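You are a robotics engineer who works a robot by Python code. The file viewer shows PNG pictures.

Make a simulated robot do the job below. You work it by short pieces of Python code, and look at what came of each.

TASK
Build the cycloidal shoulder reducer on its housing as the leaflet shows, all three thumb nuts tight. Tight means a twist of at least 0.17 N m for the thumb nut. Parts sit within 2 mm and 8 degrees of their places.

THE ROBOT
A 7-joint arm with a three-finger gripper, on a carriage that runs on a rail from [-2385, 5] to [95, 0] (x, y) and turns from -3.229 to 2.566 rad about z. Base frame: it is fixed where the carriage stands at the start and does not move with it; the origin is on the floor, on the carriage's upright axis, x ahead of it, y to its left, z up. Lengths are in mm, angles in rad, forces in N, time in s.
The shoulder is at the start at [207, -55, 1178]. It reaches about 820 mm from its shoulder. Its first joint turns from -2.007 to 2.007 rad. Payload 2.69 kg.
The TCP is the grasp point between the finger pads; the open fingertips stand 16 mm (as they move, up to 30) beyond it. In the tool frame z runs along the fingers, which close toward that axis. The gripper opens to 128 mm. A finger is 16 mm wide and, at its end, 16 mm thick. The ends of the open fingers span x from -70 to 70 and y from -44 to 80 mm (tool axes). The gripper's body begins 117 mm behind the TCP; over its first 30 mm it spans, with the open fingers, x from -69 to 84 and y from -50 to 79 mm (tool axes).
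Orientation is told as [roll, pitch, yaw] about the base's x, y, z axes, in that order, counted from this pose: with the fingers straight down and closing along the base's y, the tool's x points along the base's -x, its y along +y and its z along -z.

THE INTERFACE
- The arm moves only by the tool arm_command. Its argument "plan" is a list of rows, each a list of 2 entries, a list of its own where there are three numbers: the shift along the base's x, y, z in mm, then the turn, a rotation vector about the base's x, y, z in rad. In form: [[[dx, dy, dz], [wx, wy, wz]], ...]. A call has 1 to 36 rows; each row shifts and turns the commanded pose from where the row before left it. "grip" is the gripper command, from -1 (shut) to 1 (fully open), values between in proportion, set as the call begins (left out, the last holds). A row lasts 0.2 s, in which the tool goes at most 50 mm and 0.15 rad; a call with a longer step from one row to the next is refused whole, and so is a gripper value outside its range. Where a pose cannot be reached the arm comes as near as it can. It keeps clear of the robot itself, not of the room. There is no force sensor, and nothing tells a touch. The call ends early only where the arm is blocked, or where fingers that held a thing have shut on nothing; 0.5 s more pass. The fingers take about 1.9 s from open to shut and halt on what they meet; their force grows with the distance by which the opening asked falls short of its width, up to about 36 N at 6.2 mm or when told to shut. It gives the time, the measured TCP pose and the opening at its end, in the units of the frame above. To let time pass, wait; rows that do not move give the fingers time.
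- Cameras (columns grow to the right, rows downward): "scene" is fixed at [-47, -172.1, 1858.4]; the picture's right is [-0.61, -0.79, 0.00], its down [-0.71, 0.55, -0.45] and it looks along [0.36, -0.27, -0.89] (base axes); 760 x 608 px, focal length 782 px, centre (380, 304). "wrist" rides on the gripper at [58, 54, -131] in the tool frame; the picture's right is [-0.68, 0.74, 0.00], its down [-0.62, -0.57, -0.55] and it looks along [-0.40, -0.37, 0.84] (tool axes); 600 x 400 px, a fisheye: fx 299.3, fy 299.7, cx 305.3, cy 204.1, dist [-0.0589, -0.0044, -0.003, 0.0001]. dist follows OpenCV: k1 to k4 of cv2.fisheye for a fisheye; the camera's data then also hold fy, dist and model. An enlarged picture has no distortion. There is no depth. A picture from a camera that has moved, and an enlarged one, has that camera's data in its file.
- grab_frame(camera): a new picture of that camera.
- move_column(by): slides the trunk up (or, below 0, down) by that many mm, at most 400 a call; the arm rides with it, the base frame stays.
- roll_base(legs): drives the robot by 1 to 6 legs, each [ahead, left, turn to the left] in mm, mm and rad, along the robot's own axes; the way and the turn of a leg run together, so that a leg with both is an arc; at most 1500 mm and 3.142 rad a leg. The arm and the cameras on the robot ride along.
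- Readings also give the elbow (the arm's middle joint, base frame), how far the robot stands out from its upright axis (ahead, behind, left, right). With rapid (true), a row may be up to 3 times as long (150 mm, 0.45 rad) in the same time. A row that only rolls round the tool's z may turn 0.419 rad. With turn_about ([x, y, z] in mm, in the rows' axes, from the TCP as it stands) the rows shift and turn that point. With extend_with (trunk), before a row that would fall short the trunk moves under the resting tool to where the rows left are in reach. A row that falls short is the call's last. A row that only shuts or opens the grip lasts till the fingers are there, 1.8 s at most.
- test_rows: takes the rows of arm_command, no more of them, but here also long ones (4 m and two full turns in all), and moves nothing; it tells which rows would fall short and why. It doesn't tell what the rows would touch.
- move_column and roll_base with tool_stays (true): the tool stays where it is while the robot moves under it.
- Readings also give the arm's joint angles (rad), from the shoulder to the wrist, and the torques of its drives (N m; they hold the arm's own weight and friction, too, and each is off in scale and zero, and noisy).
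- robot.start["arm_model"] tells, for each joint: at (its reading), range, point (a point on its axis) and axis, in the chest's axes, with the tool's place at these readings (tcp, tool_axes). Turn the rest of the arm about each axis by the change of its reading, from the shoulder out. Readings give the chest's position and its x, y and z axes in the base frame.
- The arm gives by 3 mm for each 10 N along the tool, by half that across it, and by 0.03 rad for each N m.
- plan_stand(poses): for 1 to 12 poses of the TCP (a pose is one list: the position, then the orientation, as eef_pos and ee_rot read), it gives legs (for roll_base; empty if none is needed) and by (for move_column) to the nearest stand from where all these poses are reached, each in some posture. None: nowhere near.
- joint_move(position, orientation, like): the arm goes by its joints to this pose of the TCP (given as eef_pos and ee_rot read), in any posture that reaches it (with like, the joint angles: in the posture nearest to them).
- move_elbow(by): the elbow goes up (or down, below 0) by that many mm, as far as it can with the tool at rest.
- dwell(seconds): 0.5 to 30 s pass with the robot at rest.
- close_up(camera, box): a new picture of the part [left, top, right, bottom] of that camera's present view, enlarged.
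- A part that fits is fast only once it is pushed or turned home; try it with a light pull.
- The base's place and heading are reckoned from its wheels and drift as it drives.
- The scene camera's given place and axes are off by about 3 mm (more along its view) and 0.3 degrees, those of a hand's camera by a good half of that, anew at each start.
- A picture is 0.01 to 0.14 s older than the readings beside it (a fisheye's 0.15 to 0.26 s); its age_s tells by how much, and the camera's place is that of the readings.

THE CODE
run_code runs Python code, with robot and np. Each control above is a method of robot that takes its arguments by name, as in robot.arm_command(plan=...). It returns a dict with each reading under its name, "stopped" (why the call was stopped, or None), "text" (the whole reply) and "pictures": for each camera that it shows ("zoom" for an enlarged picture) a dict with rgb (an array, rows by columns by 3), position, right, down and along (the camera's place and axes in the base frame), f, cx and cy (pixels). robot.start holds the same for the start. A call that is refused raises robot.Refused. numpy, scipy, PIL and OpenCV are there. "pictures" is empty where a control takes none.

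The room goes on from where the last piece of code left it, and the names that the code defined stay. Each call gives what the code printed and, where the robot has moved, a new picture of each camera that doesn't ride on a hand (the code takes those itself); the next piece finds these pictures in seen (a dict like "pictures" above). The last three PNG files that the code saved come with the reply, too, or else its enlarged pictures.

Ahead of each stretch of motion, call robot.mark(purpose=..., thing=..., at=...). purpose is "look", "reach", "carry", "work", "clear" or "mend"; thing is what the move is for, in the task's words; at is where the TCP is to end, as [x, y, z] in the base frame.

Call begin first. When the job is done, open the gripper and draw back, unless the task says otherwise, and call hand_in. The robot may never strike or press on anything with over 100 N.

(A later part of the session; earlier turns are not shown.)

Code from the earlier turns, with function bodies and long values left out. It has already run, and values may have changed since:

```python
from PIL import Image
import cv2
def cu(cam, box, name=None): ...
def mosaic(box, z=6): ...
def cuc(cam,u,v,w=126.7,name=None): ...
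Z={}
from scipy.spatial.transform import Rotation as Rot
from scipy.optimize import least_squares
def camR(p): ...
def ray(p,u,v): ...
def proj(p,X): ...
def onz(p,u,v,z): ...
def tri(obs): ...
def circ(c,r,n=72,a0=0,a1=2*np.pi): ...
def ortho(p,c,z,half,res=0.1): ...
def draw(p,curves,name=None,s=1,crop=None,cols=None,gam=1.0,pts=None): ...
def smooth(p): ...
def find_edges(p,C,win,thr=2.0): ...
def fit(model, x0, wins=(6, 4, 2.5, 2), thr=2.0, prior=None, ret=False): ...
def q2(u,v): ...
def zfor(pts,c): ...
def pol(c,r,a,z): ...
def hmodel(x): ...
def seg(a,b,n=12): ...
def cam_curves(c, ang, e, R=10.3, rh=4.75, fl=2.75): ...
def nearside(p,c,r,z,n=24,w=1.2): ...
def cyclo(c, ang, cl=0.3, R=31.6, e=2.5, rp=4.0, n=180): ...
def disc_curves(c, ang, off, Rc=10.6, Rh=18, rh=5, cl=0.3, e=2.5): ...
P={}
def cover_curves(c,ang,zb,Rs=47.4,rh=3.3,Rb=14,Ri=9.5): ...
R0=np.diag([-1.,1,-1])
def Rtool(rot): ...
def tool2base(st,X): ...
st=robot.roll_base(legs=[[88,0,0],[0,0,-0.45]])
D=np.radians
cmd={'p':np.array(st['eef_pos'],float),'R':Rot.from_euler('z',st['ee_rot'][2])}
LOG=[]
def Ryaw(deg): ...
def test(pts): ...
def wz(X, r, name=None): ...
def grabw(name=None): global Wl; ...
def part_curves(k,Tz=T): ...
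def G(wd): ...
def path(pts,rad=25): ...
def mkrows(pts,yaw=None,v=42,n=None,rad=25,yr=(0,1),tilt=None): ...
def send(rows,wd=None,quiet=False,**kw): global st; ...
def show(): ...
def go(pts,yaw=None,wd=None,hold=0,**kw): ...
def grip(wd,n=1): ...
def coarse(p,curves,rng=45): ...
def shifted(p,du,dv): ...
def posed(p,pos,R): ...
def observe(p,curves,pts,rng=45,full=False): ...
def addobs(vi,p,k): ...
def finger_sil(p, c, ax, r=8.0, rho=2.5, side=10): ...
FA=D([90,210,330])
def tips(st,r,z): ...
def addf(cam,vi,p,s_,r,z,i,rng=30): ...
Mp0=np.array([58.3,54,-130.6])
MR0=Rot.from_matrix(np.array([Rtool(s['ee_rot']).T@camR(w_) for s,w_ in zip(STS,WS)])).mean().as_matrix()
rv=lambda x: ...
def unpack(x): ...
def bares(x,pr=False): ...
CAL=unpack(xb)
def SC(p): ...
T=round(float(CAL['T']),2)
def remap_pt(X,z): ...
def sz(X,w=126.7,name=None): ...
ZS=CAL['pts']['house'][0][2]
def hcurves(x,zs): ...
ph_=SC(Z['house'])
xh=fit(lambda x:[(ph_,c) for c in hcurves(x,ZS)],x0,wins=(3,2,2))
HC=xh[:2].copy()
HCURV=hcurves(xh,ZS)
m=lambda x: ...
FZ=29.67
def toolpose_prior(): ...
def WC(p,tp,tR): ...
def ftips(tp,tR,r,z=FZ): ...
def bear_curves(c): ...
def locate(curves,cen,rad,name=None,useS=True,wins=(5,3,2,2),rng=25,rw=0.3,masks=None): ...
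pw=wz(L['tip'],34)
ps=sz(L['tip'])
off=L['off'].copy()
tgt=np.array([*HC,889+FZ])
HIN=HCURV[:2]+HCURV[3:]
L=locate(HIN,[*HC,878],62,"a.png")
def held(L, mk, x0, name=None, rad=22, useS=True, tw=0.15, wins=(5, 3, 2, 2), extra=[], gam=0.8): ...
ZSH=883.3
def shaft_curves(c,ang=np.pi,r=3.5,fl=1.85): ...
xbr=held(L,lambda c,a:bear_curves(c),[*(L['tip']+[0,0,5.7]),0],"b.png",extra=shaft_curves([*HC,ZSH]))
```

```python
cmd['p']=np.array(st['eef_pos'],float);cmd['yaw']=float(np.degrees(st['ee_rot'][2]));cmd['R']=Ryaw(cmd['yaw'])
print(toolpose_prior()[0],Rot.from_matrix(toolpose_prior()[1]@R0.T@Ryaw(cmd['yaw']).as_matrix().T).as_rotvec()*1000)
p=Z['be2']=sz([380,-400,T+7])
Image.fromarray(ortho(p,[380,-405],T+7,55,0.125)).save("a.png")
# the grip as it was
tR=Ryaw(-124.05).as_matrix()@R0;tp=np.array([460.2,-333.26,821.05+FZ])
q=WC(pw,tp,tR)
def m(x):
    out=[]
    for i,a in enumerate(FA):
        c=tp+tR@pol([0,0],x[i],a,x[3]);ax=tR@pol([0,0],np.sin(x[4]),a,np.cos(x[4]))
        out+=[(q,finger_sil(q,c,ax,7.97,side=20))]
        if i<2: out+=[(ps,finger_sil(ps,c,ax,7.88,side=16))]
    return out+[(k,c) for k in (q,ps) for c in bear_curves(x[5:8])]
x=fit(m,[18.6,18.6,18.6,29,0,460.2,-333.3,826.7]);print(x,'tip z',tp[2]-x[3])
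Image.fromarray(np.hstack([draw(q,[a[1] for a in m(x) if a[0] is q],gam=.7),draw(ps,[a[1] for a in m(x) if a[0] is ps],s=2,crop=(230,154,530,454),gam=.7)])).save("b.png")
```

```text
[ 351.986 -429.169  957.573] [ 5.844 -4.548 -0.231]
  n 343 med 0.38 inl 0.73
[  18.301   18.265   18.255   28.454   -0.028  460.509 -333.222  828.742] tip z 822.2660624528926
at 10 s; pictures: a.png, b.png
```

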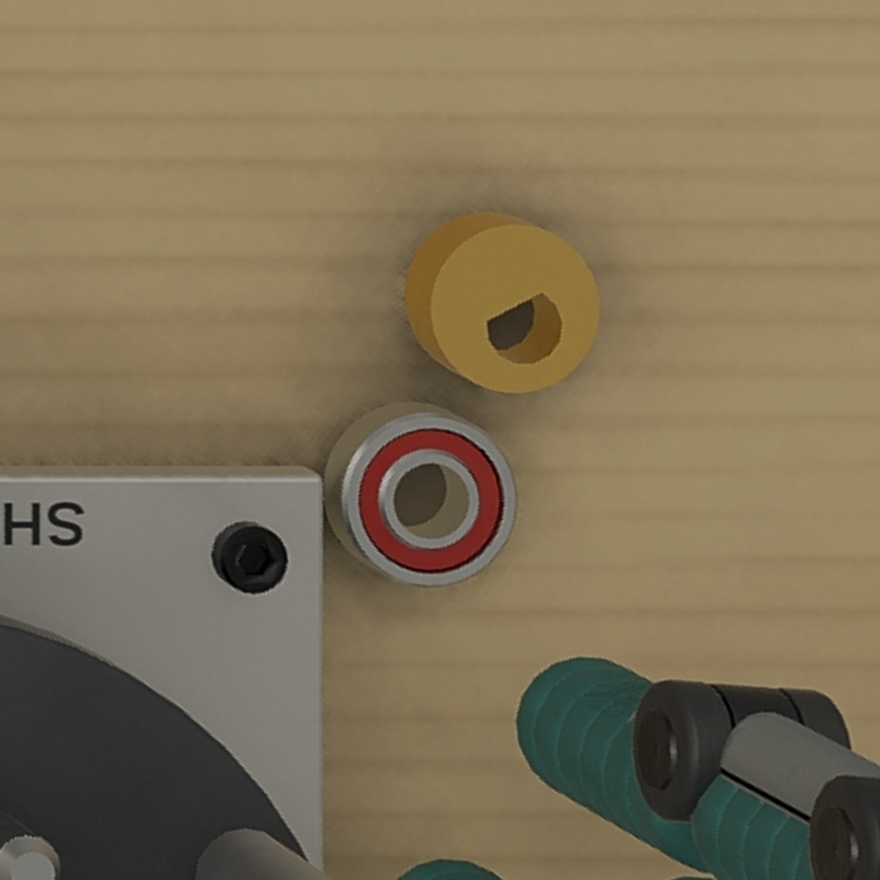

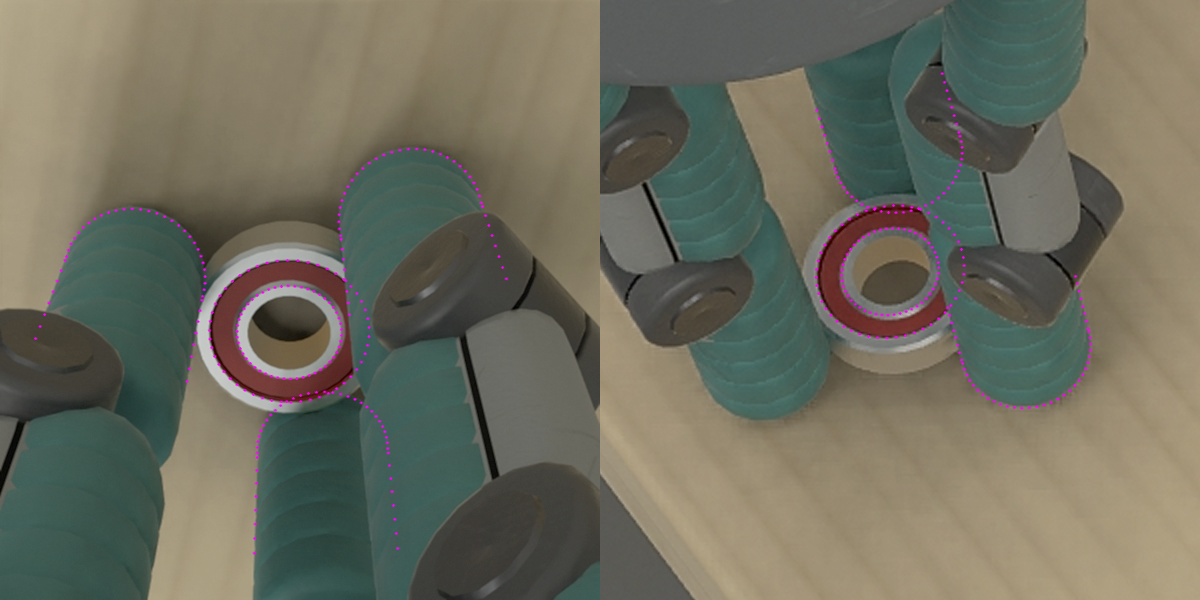

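```python
def bc(x): 
    c=np.array(x[:3]);return [(C-c)@rv([x[3],x[4],0]).T+c for C in [circ(c,4.6,50),circ(c,5.92,50),circ(c,9.03,50),circ(c,10.45,50)]]
F=ftips(tp,tR,18.3,28.5)
def vis(p,C,F):
    ok=np.ones(len(C),bool);d=p['position']-C
    for f in F:
        t=np.clip(((f-C)[:,:2]*d[:,:2]).sum(1)/(d[:,:2]**2).sum(1),0,None)
        ok&=np.linalg.norm((C+t[:,None]*d-f)[:,:2],axis=1)>8.0
    return ok
x1=fit(lambda x:[(q,C,vis(q,C,F)) for C in bc(x)],[460.5,-333.2,828.7,0,0],wins=(3,2,2));print(x1)
x2=fit(lambda x:[(q,C,vis(q,C,F)) for C in bc(x)]+[(ps,C,vis(ps,C,F)) for C in bc(x)[1:3]],[460.5,-333.2,828.0,0,0],wins=(3,2,2));print(x2)
Image.fromarray(np.hstack([draw(q,bc(x2),gam=.7,s=3,crop=(140,170,440,470)),draw(ps,bc(x2)[1:3],s=6,crop=(300,220,450,370),gam=.7)])).save("a.png")
Image.fromarray(np.hstack([draw(q,[],gam=.7,s=3,crop=(140,170,440,470)),draw(ps,[],s=6,crop=(300,220,450,370),gam=.7)])).save("b.png")
```

```text
n 166 med 0.26 inl 0.84
[ 460.267 -333.247  828.303   -7.243    4.022]
  n 231 med 0.3 inl 0.88
[ 460.518 -333.219  828.788   -4.189   -1.63 ]
at 10 s; pictures: a.png, b.png
```

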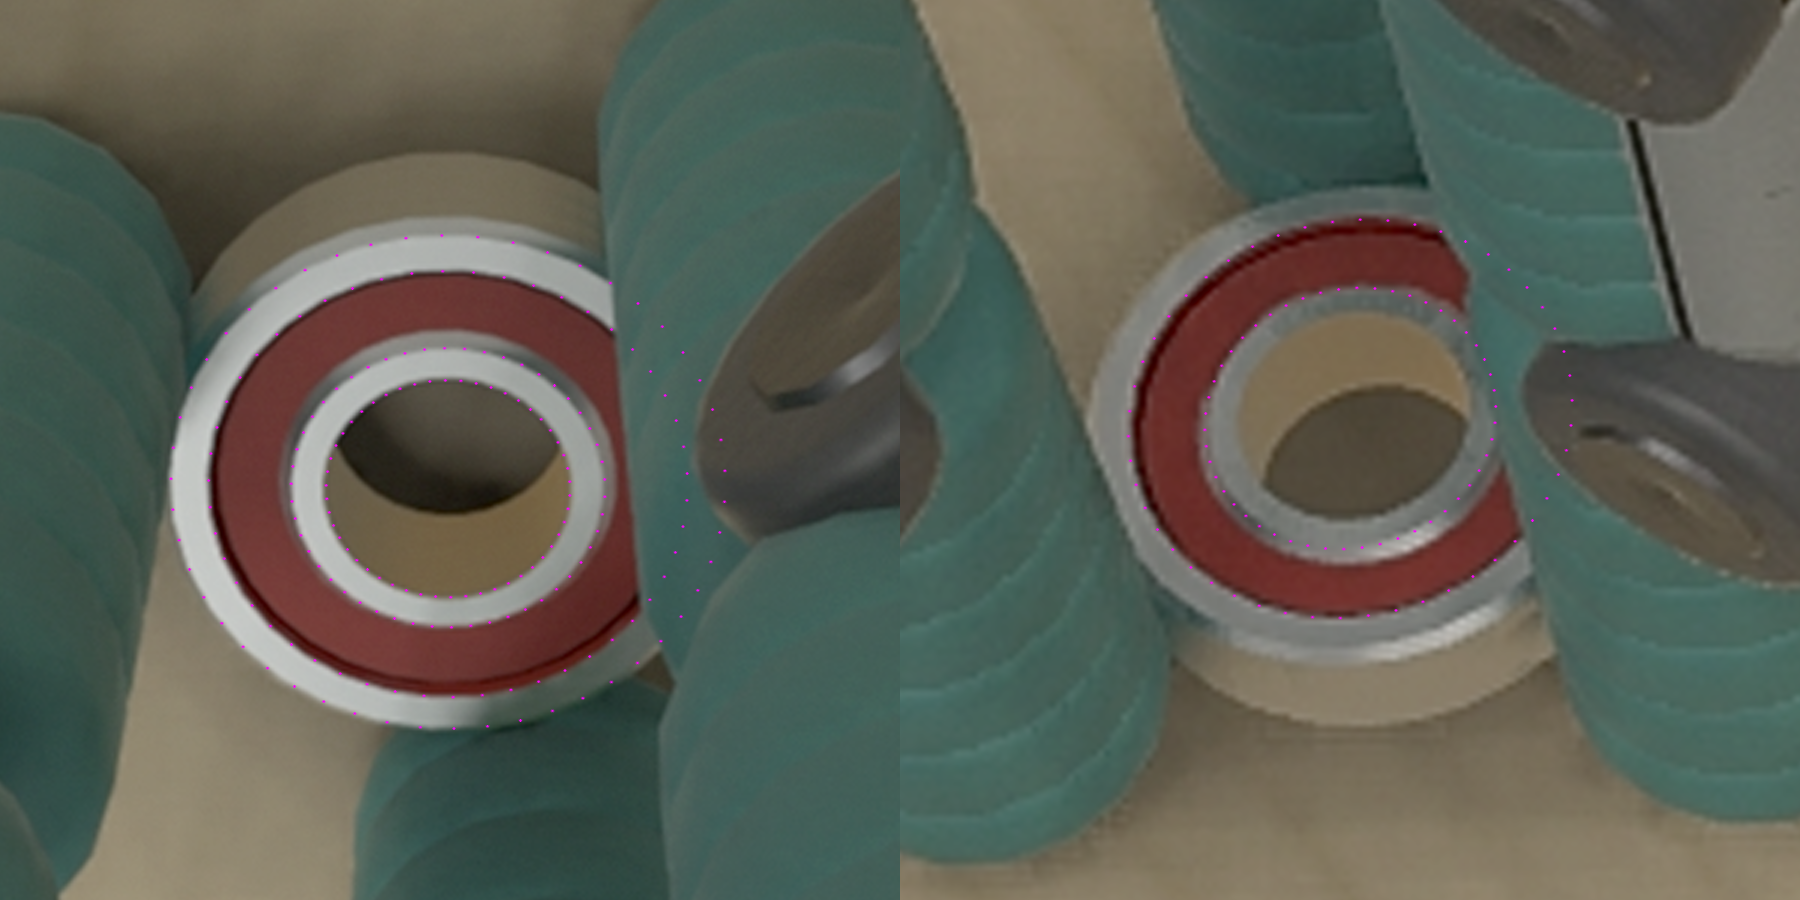

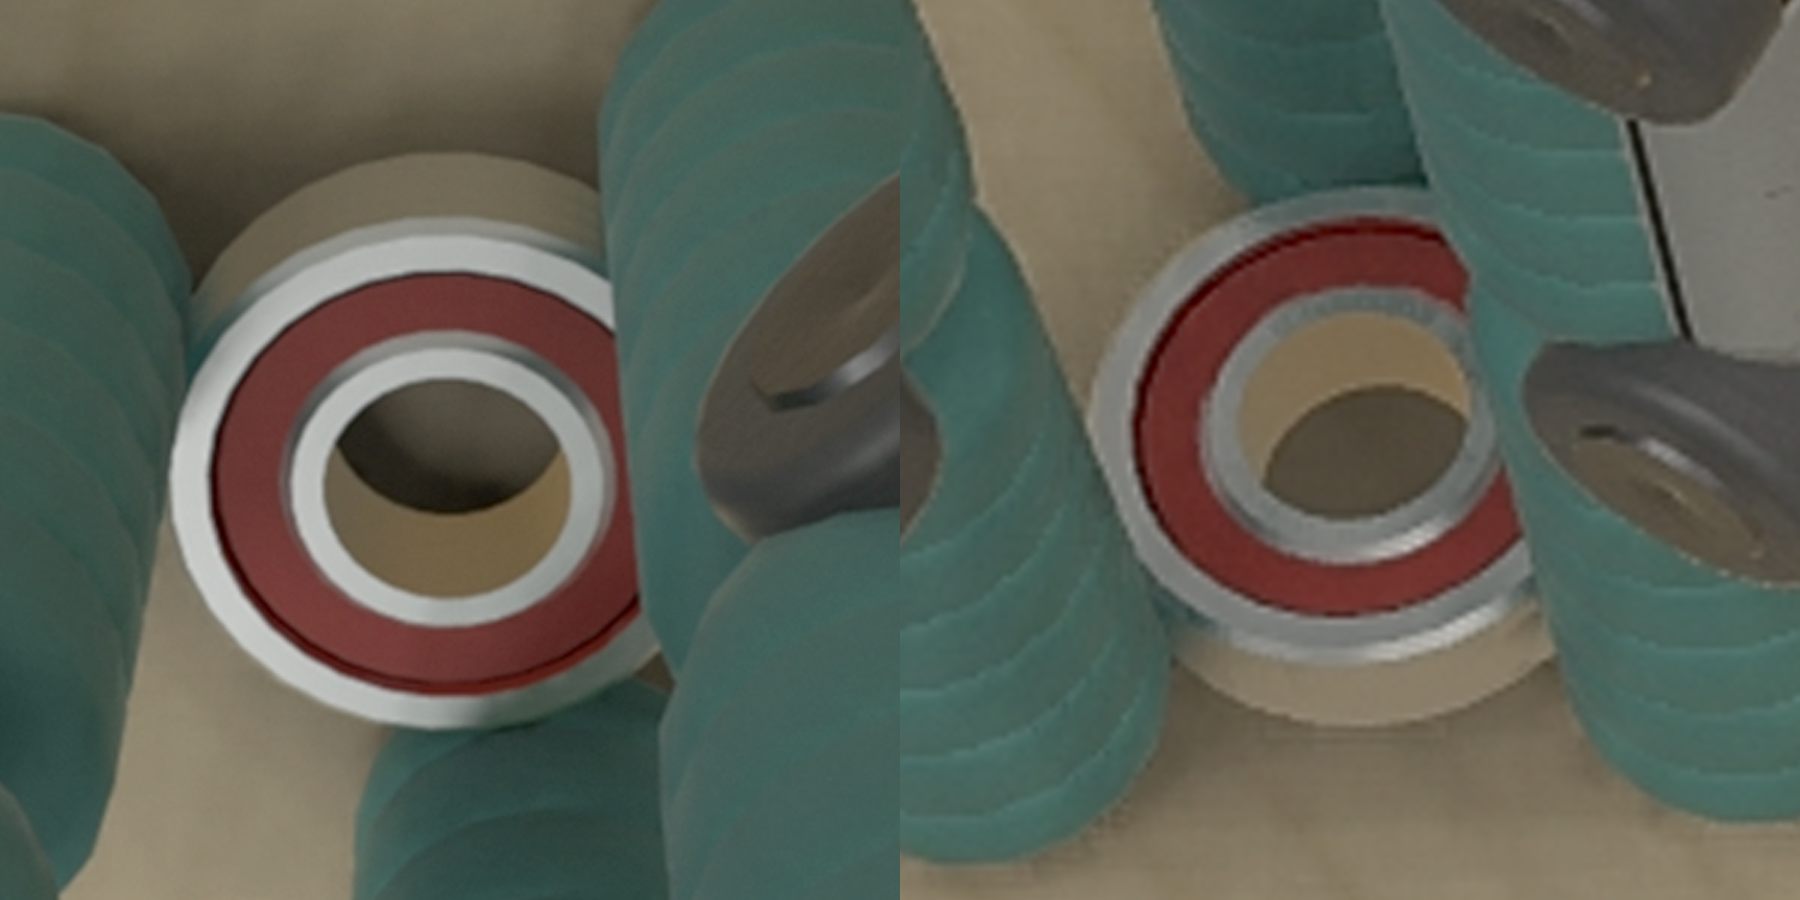

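```python
def TH(wd): return np.arcsin((wd/2+8-30)/70)
def G(wd): return float(np.clip((TH(wd)+0.337)/0.9805*2-1,-1,1))
def FZw(wd): return -40.3+70*np.cos(TH(wd))
def send(rows,wd=None,quiet=False,**kw):
    global st
    for i in range(0,len(rows),36):
        ch=rows[i:i+36]
        kw2=dict(kw,grip=G(wd)) if (wd is not None and i==0) else kw
        st=robot.arm_command(plan=ch,**kw2)
        y0=cmd['yaw']
        cmd['p']=cmd['p']+np.sum([r[0] for r in ch],0); cmd['yaw']+=np.degrees(np.sum([r[1][2] for r in ch])); cmd['R']=Ryaw(cmd['yaw'])
        LOG.append((cmd['p'].copy(),cmd['yaw'],{k:v for k,v in st.items() if k!='pictures'}))
        if st['stopped']:
            print('STOPPED',st['text']);ym=np.degrees(st['ee_rot'][2]);mid=(y0+cmd['yaw'])/2
            cmd['p']=np.array(st['eef_pos'],float);cmd['yaw']=float(ym+360*round((mid-ym)/360));cmd['R']=Ryaw(cmd['yaw'])
            raise RuntimeError('stopped')
    if not quiet: show()
    return st
def toolpose_prior():
    Rc=Rot.from_matrix(camR(Wl)@MR0.T);Re=Rot.from_matrix(Rtool(st['ee_rot']))
    R=Rot.concatenate([Rc,Re]).mean().as_matrix()
    return 0.5*(np.array(st['eef_pos'])+Wl['position']-R@Mp0),R
def bear_curves(c): return [circ(c,r,50) for r in (5.92,9.03)]
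p=Z['be2']
xb2=fit(lambda x:[(p,C) for C in bear_curves([x[0],x[1],T+7.3])],[378.7,-412.4],wins=(3,2,2));print(xb2)
x0=P['brass'].copy()
P['brass']=fit(lambda x:[(p,l) for l in cam_curves([x[0],x[1],T+8],*x[2:7])+[nearside(p,x,x[4],x[7])]],x0,wins=(4,3,2,2));print(P['brass'],P['brass']-x0)
print(onz(p,*proj(p,np.array([380+(322-440)*.125,-405-(476-440)*.125,T+7]))[0],T+6))
for th in range(134,148,2):
    Fs=[pol(xb2,21.2,D(th+120*k),0)[:2] for k in range(3)]
    print(th,[round(float(np.hypot(max(f[0]-365.9,0),max(f[1]+409.5,0))-8),1) for f in Fs[:2]],round(float(np.linalg.norm(Fs[2]-P['brass'][:2])-18.5),1))
FZ=FZw(26.5)
robot.mark(purpose="mend",thing="bearing",at=[float(xb2[0]),float(xb2[1]),float(T+0.4+FZ)])
go([[*xb2,940],[*xb2,T+13+FZ]],yaw=-69,wd=26.5,tilt=[-0.005,0.004],yr=(0,0.8),v=30)
grabw();a=wz([*xb2,T+7],40)
st=robot.dwell(seconds=0.5);show()
L=locate(bear_curves([*xb2,T+7.3])+part_curves('brass'),[*xb2,T+7],40,"a.png")
print(cv2.phaseCorrelate(a['rgb'][200:400,200:400,1].astype(float),L['pw']['rgb'][200:400,200:400,1].astype(float)),L['pw']['cx']-a['cx'],L['pw']['cy']-a['cy'],a['f'],L['pw']['f'])
```

```text
n 83 med 0.21 inl 0.98
[ 378.724 -412.52 ]
code11:5: RuntimeWarning: invalid value encountered in arccos
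  h=pol(c,e,ang,c[2]); al=np.arccos(fl/rh)
  n 120 med 0.04 inl 0.99
[ 388.892 -388.347    2.059   -2.52    10.505    4.628    2.75   819.456] [ 0.359  0.613 -0.002  0.027  0.021 -0.004 -0.012 -0.021]
[ 365.653 -409.729  825.36 ]
134 [4.2, -1.0] 3.2
136 [3.7, -0.3] 2.5
138 [3.2, 0.4] 1.8
140 [2.6, 1.1] 1.0
142 [2.0, 1.9] 0.3
144 [1.4, 2.6] -0.4
146 [0.8, 3.3] -1.2
t 12.5 cmd [ 378.72 -412.52  861.51] -69.0 meas [380.4, -413.1, 859.9] [-0.002, -0.002] -68.93 w 27.8 
   q [0.291, 0.415, 0.831, 2.162, -0.054, 0.169, 0.014] tau [1.56, -0.7, -7.5, -0.97, 0.07, 0.04, 0.31] chest 1199.5
t 13.0 cmd [ 378.72 -412.52  861.51] -69.0 meas [380.4, -413.2, 860.2] [-0.002, -0.002] -68.93 w 27.8 
   q [0.291, 0.415, 0.829, 2.162, -0.054, 0.169, 0.014] tau [1.08, -0.5, -7.74, -1.28, 0.0, -0.03, 0.37] chest 1199.5
  n 128 med 0.5 inl 0.62
  n 266 med 0.25 inl 0.81
tip [ 379.79 -413.03  831.43] tip-cmd [ 1.07 -0.51 -0.93] rot-cmd mrad [-2.7  1.8 -0.7] corr [-0.35 -0.3   0.01 -0.02 -0.   -0.01] fing [21.88 29.19]
((-0.13309681902514114, -3.6886361046749556), 0.9277983270668432) 0.30000000000001137 1.099999999999966 1280.0 1281.3
at 13 s; pictures: scene, a.png
```

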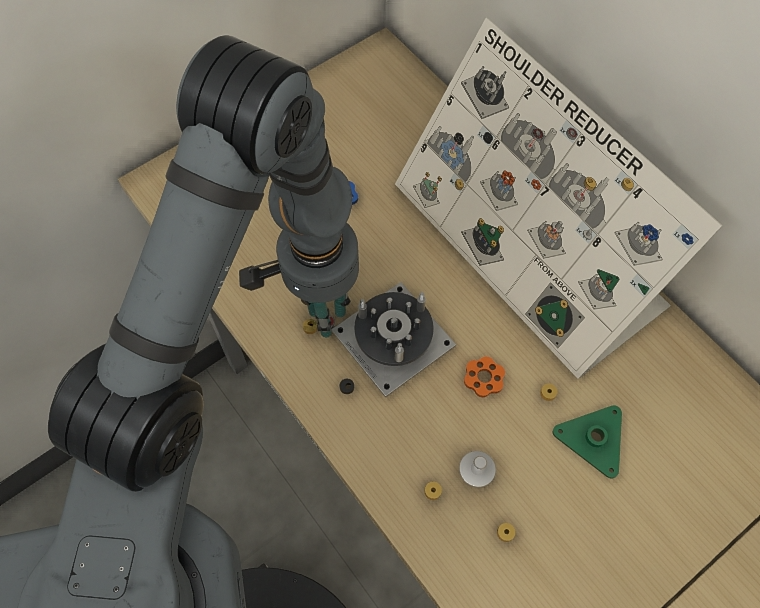

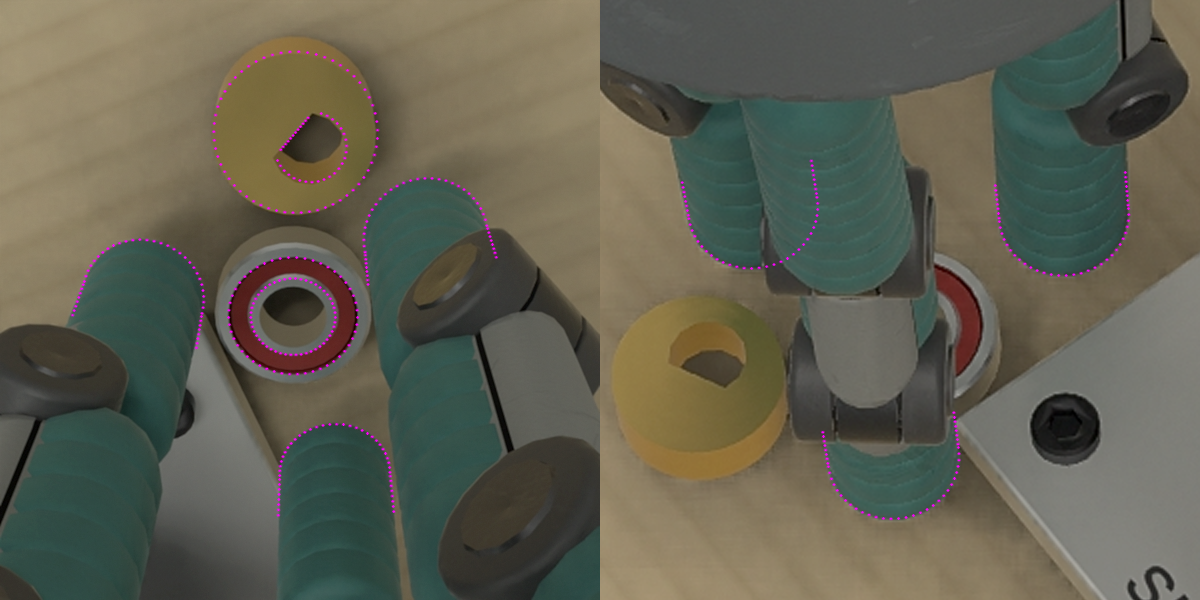

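```python
robot.mark(purpose="mend",thing="bearing",at=[float(xb2[0]),float(xb2[1]),848.0])
go([cmd['p']+[-1.0,0.5,-4],cmd['p']+[-1.0,0.5,-12.7]],v=8,rad=2)
grip(20.3)
BOX=[262,120,342,200]
def snap(): return cu("wrist",BOX)
def intool(p): return posed(p,*CAL['M'])
def relbear(p,z0=22):
    q=intool(p);F=[pol([0,0],18.7,a,28.7) for a in FA]
    x=fit(lambda x:[(q,C,vis(q,C,F)) for C in bc([0+x[0]*0.68,0-x[0]*0.73,x[1],x[2],x[3]])],[0,z0,0,0],wins=(8,5,3,2,2),prior=lambda x:x[2:]*0.02)
    print('  rel',x.round(2));return x
s0=snap();relbear(s0)
robot.mark(purpose="mend",thing="bearing",at=[float(xb2[0]),float(xb2[1]),858.0])
go([cmd['p']+[0,0,9]],v=8,hold=2)
s1=snap();relbear(s1)
st=robot.dwell(seconds=1.0);show()
s2=snap();relbear(s2)
Image.fromarray(np.hstack([s0['rgb'],s1['rgb'],s2['rgb']])).save("a.png")
```

```text
t 13.7 cmd [ 377.72 -412.02  848.81] -69.0 meas [377.7, -411.8, 850.3] [-0.002, -0.002] -68.93 w 27.8 
   q [0.29, 0.422, 0.867, 2.161, -0.042, 0.129, 0.017] tau [1.75, -0.97, -6.02, -0.65, 0.06, -0.01, 0.29] chest 1199.6
t 14.3 cmd [ 377.72 -412.02  848.81] -69.0 meas [377.7, -412.3, 849.3] [-0.001, -0.001] -68.87 w 21.9 
   q [0.293, 0.417, 0.869, 2.155, -0.033, 0.134, 0.005] tau [1.29, 0.09, -6.84, -0.06, -0.12, 0.15, 0.35] chest 1199.4
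  n 175 med 0.47 inl 0.61
  rel [ -0.02  22.62   7.08 -10.06]
t 15.2 cmd [ 377.72 -412.02  857.81] -69.0 meas [376.5, -412.0, 857.4] [-0.002, 0.002] -68.93 w 21.9 
   q [0.293, 0.419, 0.841, 2.164, -0.056, 0.159, 0.014] tau [1.43, -0.68, -7.3, -1.91, -0.11, 0.05, 0.35] chest 1199.4
  n 54 med 0.69 inl 0.5
  rel [-0.15 21.69 14.93  5.71]
t 16.2 cmd [ 377.72 -412.02  857.81] -69.0 meas [376.6, -412.0, 857.4] [-0.002, 0.002] -68.93 w 21.9 
   q [0.293, 0.419, 0.841, 2.164, -0.056, 0.159, 0.016] tau [1.21, -0.83, -7.22, -1.12, -0.03, -0.02, 0.32] chest 1199.5
  n 50 med 0.51 inl 0.64
  rel [-0.09 21.86  3.82 11.55]
at 16 s; pictures: scene, a.png
```

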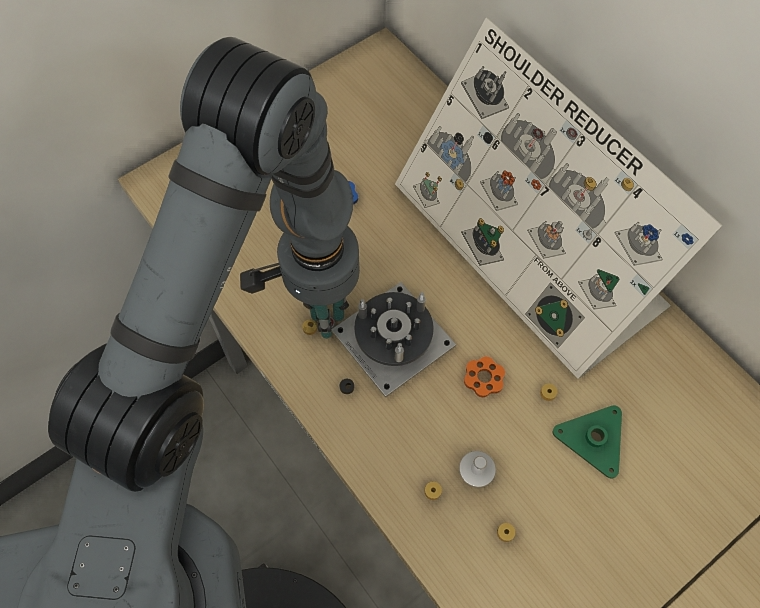

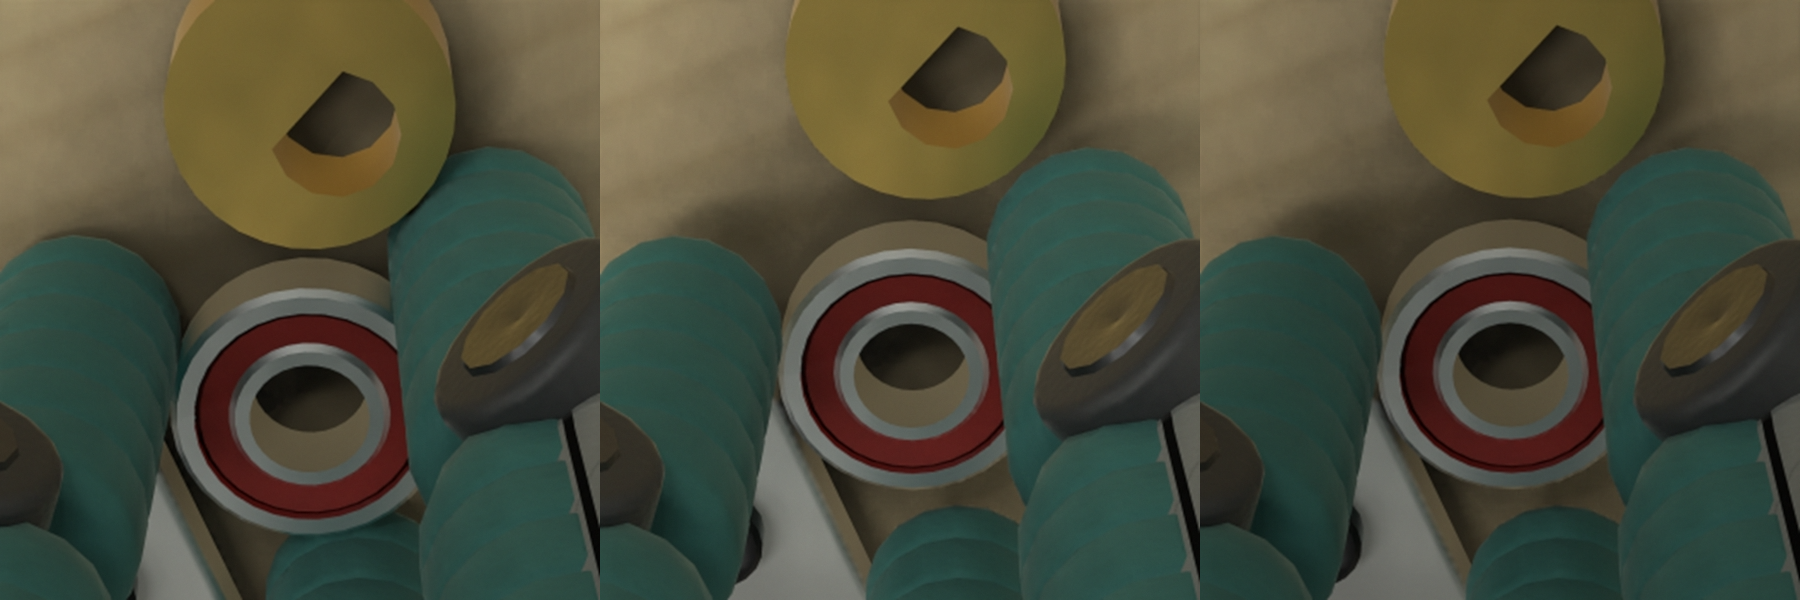

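```python
def G(wd): return float(np.clip(wd/64-1,-1,1))
robot.mark(purpose="mend",thing="bearing",at=[float(xb2[0]),float(xb2[1]),848.0])
go([cmd['p']+[0.8,-0.2,-9.6]],v=6,wd=27)
grip(19.9,2)
s0=snap();relbear(s0)
robot.mark(purpose="mend",thing="bearing",at=[float(xb2[0]),float(xb2[1]),856.0])
go([cmd['p']+[0,0,8]],v=8,hold=2)
s1=snap();relbear(s1)
st=robot.dwell(seconds=1.0);show()
s2=snap();relbear(s2)
Image.fromarray(np.hstack([s0['rgb'],s1['rgb'],s2['rgb']])).save("a.png")
```

```text
t 16.8 cmd [ 378.52 -412.22  848.21] -69.0 meas [377.7, -412.3, 849.9] [-0.002, 0.002] -68.93 w 26.7 
   q [0.291, 0.419, 0.871, 2.152, -0.052, 0.141, 0.021] tau [0.77, -0.89, -6.06, -1.32, -0.03, -0.19, 0.24] chest 1199.6
t 17.6 cmd [ 378.52 -412.22  848.21] -69.0 meas [377.6, -412.0, 849.4] [0.0, 0.0] -69.04 w 21.7 
   q [0.293, 0.419, 0.871, 2.154, -0.037, 0.136, 0.01] tau [0.5, -0.78, -6.38, -1.26, -0.06, -0.37, 0.37] chest 1198.3
  n 174 med 0.46 inl 0.61
  rel [-0.04 22.42  7.03 -6.22]
t 18.3 cmd [ 378.52 -412.22  856.21] -69.0 meas [377.3, -412.3, 856.6] [0.0, 0.0] -69.04 w 21.7 
   q [0.293, 0.415, 0.848, 2.159, -0.04, 0.157, 0.003] tau [1.53, -0.61, -7.51, -1.74, -0.04, 0.06, 0.28] chest 1198.2
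  n 176 med 0.44 inl 0.65
  rel [-0.03 22.41  3.42 -5.56]
t 19.3 cmd [ 378.52 -412.22  856.21] -69.0 meas [377.4, -412.5, 856.6] [0.0, 0.0] -69.04 w 21.7 
   q [0.293, 0.415, 0.848, 2.157, -0.04, 0.157, 0.003] tau [1.08, -0.72, -7.24, -1.34, 0.0, -0.02, 0.34] chest 1198.3
  n 175 med 0.44 inl 0.63
  rel [-0.03 22.42  3.24 -6.04]
at 19 s; pictures: scene, a.png
```

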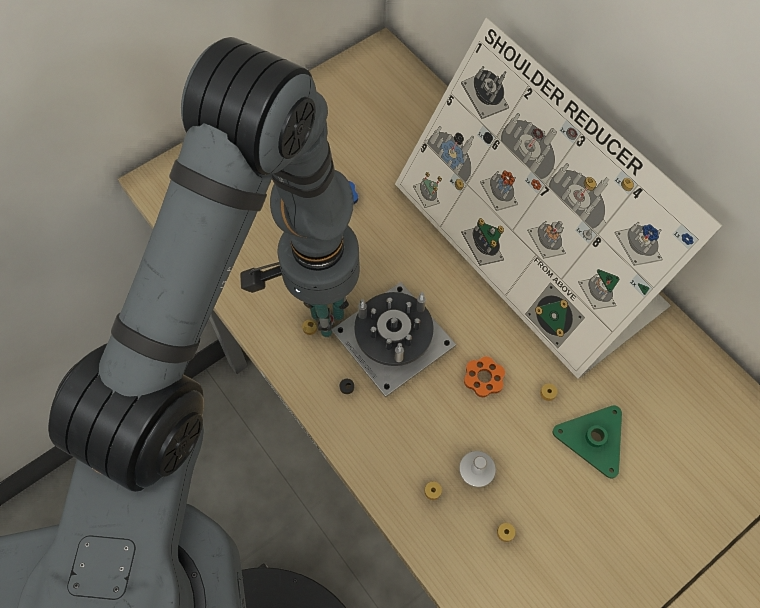

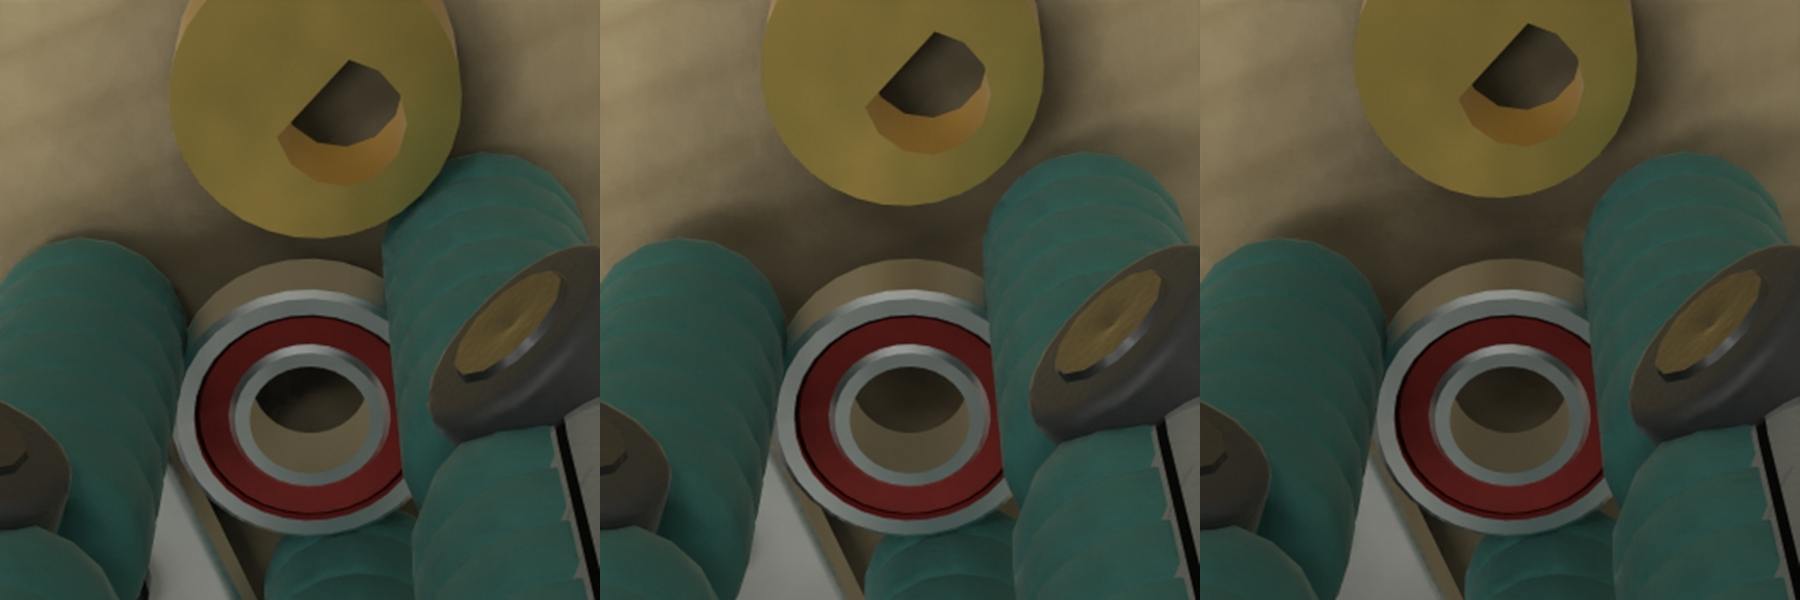

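```python
FZ=28.7
def settle():
    global st
    st=robot.dwell(seconds=0.5)
tgt=np.array([*HC,889+FZ])
robot.mark(purpose="carry",thing="bearing",at=[float(HC[0]),float(HC[1]),897.0])
go([[*cmd['p'][:2],948],[*HC,948],tgt],yaw=-124.3,rad=22,v=30,yr=(0.12,0.85))
settle();show()
L=locate(HIN,[*HC,878],62,"a.png")
xbr=held(L,lambda c,a:bear_curves(c),[*(L['tip']+[0,0,6.3]),0],"b.png",extra=shaft_curves([*HC,ZSH]))
print('err',xbr[:2]-HC)
```

```text
t 22.1 cmd [ 300.88 -474.48  917.7 ] -124.3 meas [301.8, -474.7, 915.7] [-0.005, -0.001] -124.27 w 21.7 
   q [0.358, 0.602, 0.7, 2.026, -0.131, 0.483, 0.639] tau [0.24, -0.33, -7.79, -2.77, 0.07, -0.13, 0.4] chest 1197.4
t 22.6 cmd [ 300.88 -474.48  917.7 ] -124.3 meas [302.1, -474.5, 915.9] [-0.004, -0.002] -124.16 w 21.7 
   q [0.358, 0.602, 0.698, 2.028, -0.131, 0.483, 0.639] tau [1.36, -0.77, -7.43, -3.18, 0.01, -0.09, 0.37] chest 1197.4
  n 99 med 0.43 inl 0.71
  n 475 med 0.41 inl 0.78
tip [ 302.62 -473.54  887.31] tip-cmd [ 1.74  0.94 -1.69] rot-cmd mrad [1.2 7.5 3.1] corr [ 0.3  -0.02 -0.03 -0.04  3.57  0.05] fing [18.49 28.68]
  n 158 med 0.26 inl 0.89
held [ 302.73 -473.58  893.71] ang 0.0 tilt [-0.7  3.9] rel tip [ 0.11 -0.04  6.39]
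err [1.85  0.899]
at 23 s; pictures: scene, a.png, b.png
```

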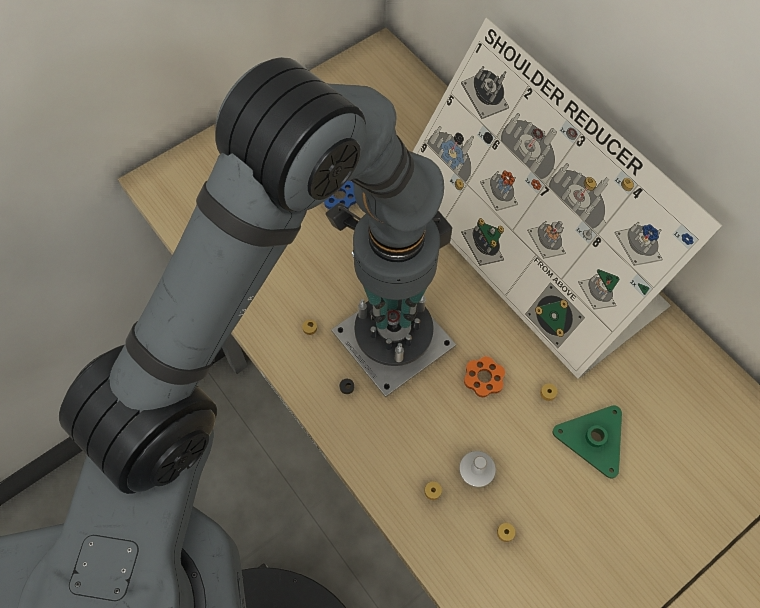

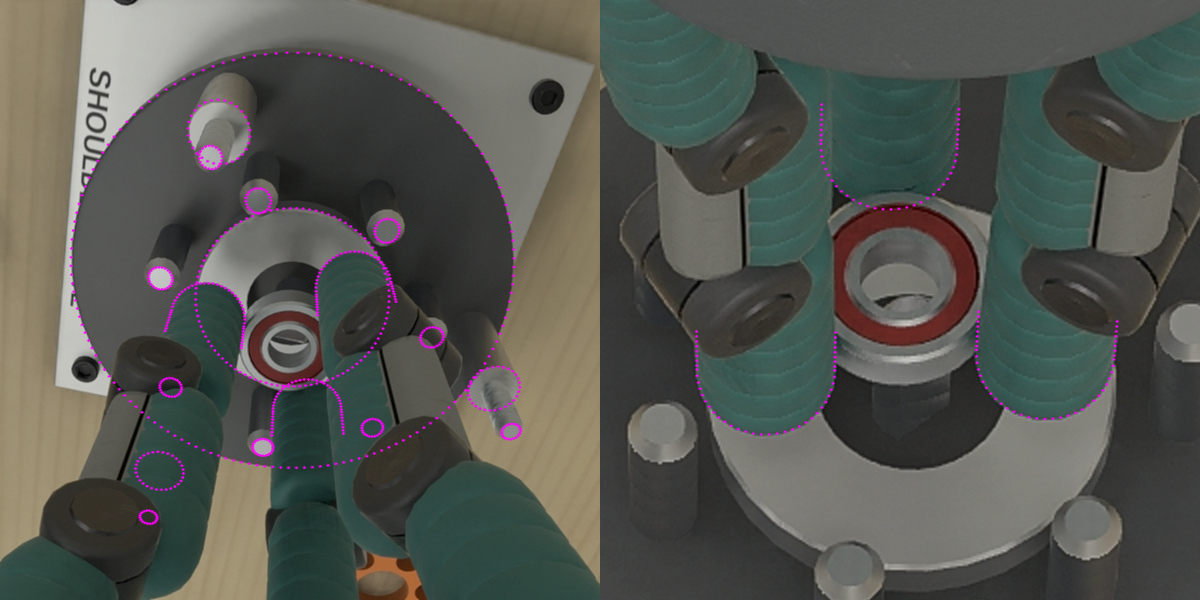

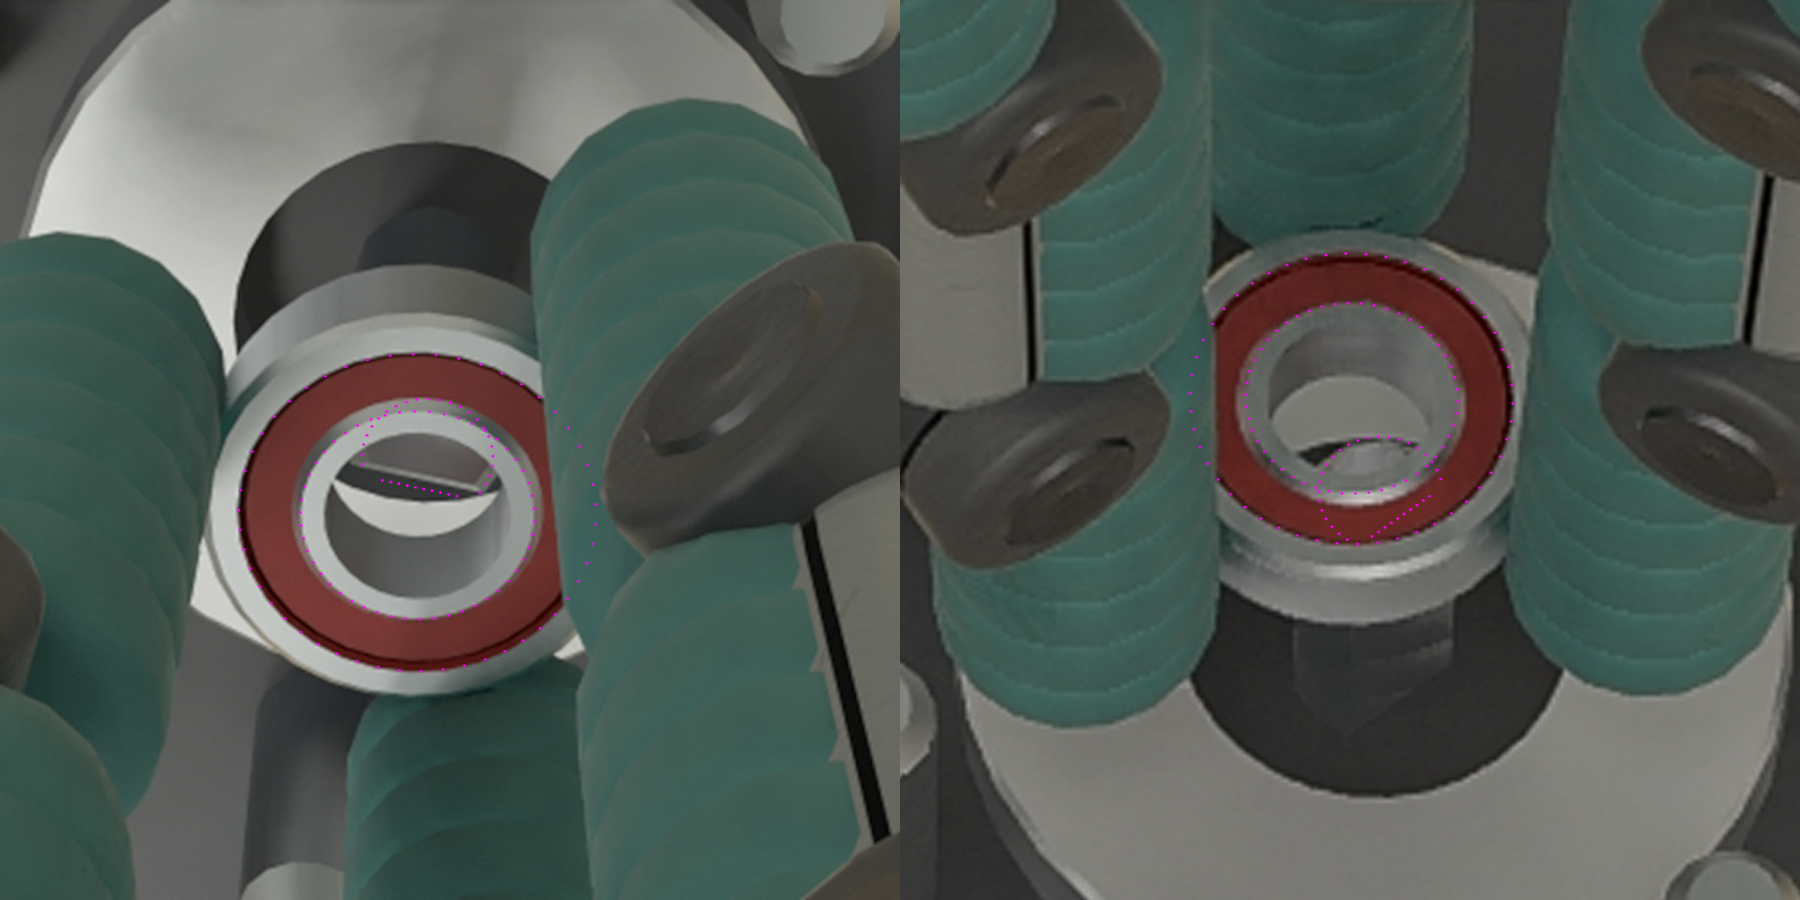

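```python
pw=L['pw'];pz=L['pz'];tp0,tR0=L['tp'],L['tR'];F=ftips(tp0,tR0,*L['xf'])
def green(p):
    if '_g' not in p:
        im=p['rgb'].astype(float);m=((im[...,1]>1.25*im[...,0])&(im[...,2]>1.1*im[...,0])&(im[...,2]<1.1*im[...,1])&(im[...,2]>0.78*im[...,1])).astype(np.uint8)
        p['_g']=cv2.dilate(cv2.morphologyEx(m,cv2.MORPH_OPEN,np.ones((5,5))),np.ones((9,9)))>0
    return p['_g']
def notgreen(p,C):
    uv=np.round(proj(p,C)).astype(int);g=green(p)
    return ~g[np.clip(uv[:,1],0,g.shape[0]-1),np.clip(uv[:,0],0,g.shape[1]-1)]
green(pw);green(pz)
def m(x):
    R=rv(x[22:25])@tR0;tp=L['tip']+x[19:22]-R[:,2]*FZ;q=WC(pw,tp,R);q2_=WC(pz,tp,R)
    cv=hcurves(x,x[15]);sh=shaft_curves([x[0],x[1],x[16]],np.pi,x[17],x[18])
    return [(ph_,c) for c in cv+sh]+[(q,c,notgreen(q,c)) for i,c in enumerate(cv) if i!=2]+[(q2_,sh[1]),(q2_,circ([x[0],x[1],x[5]],x[7],20,D(-25),D(80)))]
x0=np.r_[xh,ZS,882.6,3.5,1.6,np.zeros(6)]
x=fit(m,x0,wins=(5,3,2,2),prior=lambda x:np.r_[x[22:25]/1.5,(x[9]-xh[9])*20]);print(x)
mm=m(x)
Image.fromarray(np.hstack([draw(mm[-3][0],[a[1] for a in mm[:18]],s=1.5),draw(mm[-1][0],[a[1] for a in mm[:18]],s=1.5)])).save("a.png")
draw(ph_,[a[1] for a in mm[:18]],"b.png",s=4,crop=(260,150,500,400),gam=0.7);
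```

```text
n 967 med 0.21 inl 0.86
[ 300.886 -474.469   -0.     858.744   55.883  865.984   23.905   11.027   31.978  883.71     2.6     47.948  888.624    5.89     2.007  906.247
  882.61     3.588    1.682    0.309    0.033    0.627    1.64    -4.311    0.288]
at 23 s; pictures: a.png, b.png
```

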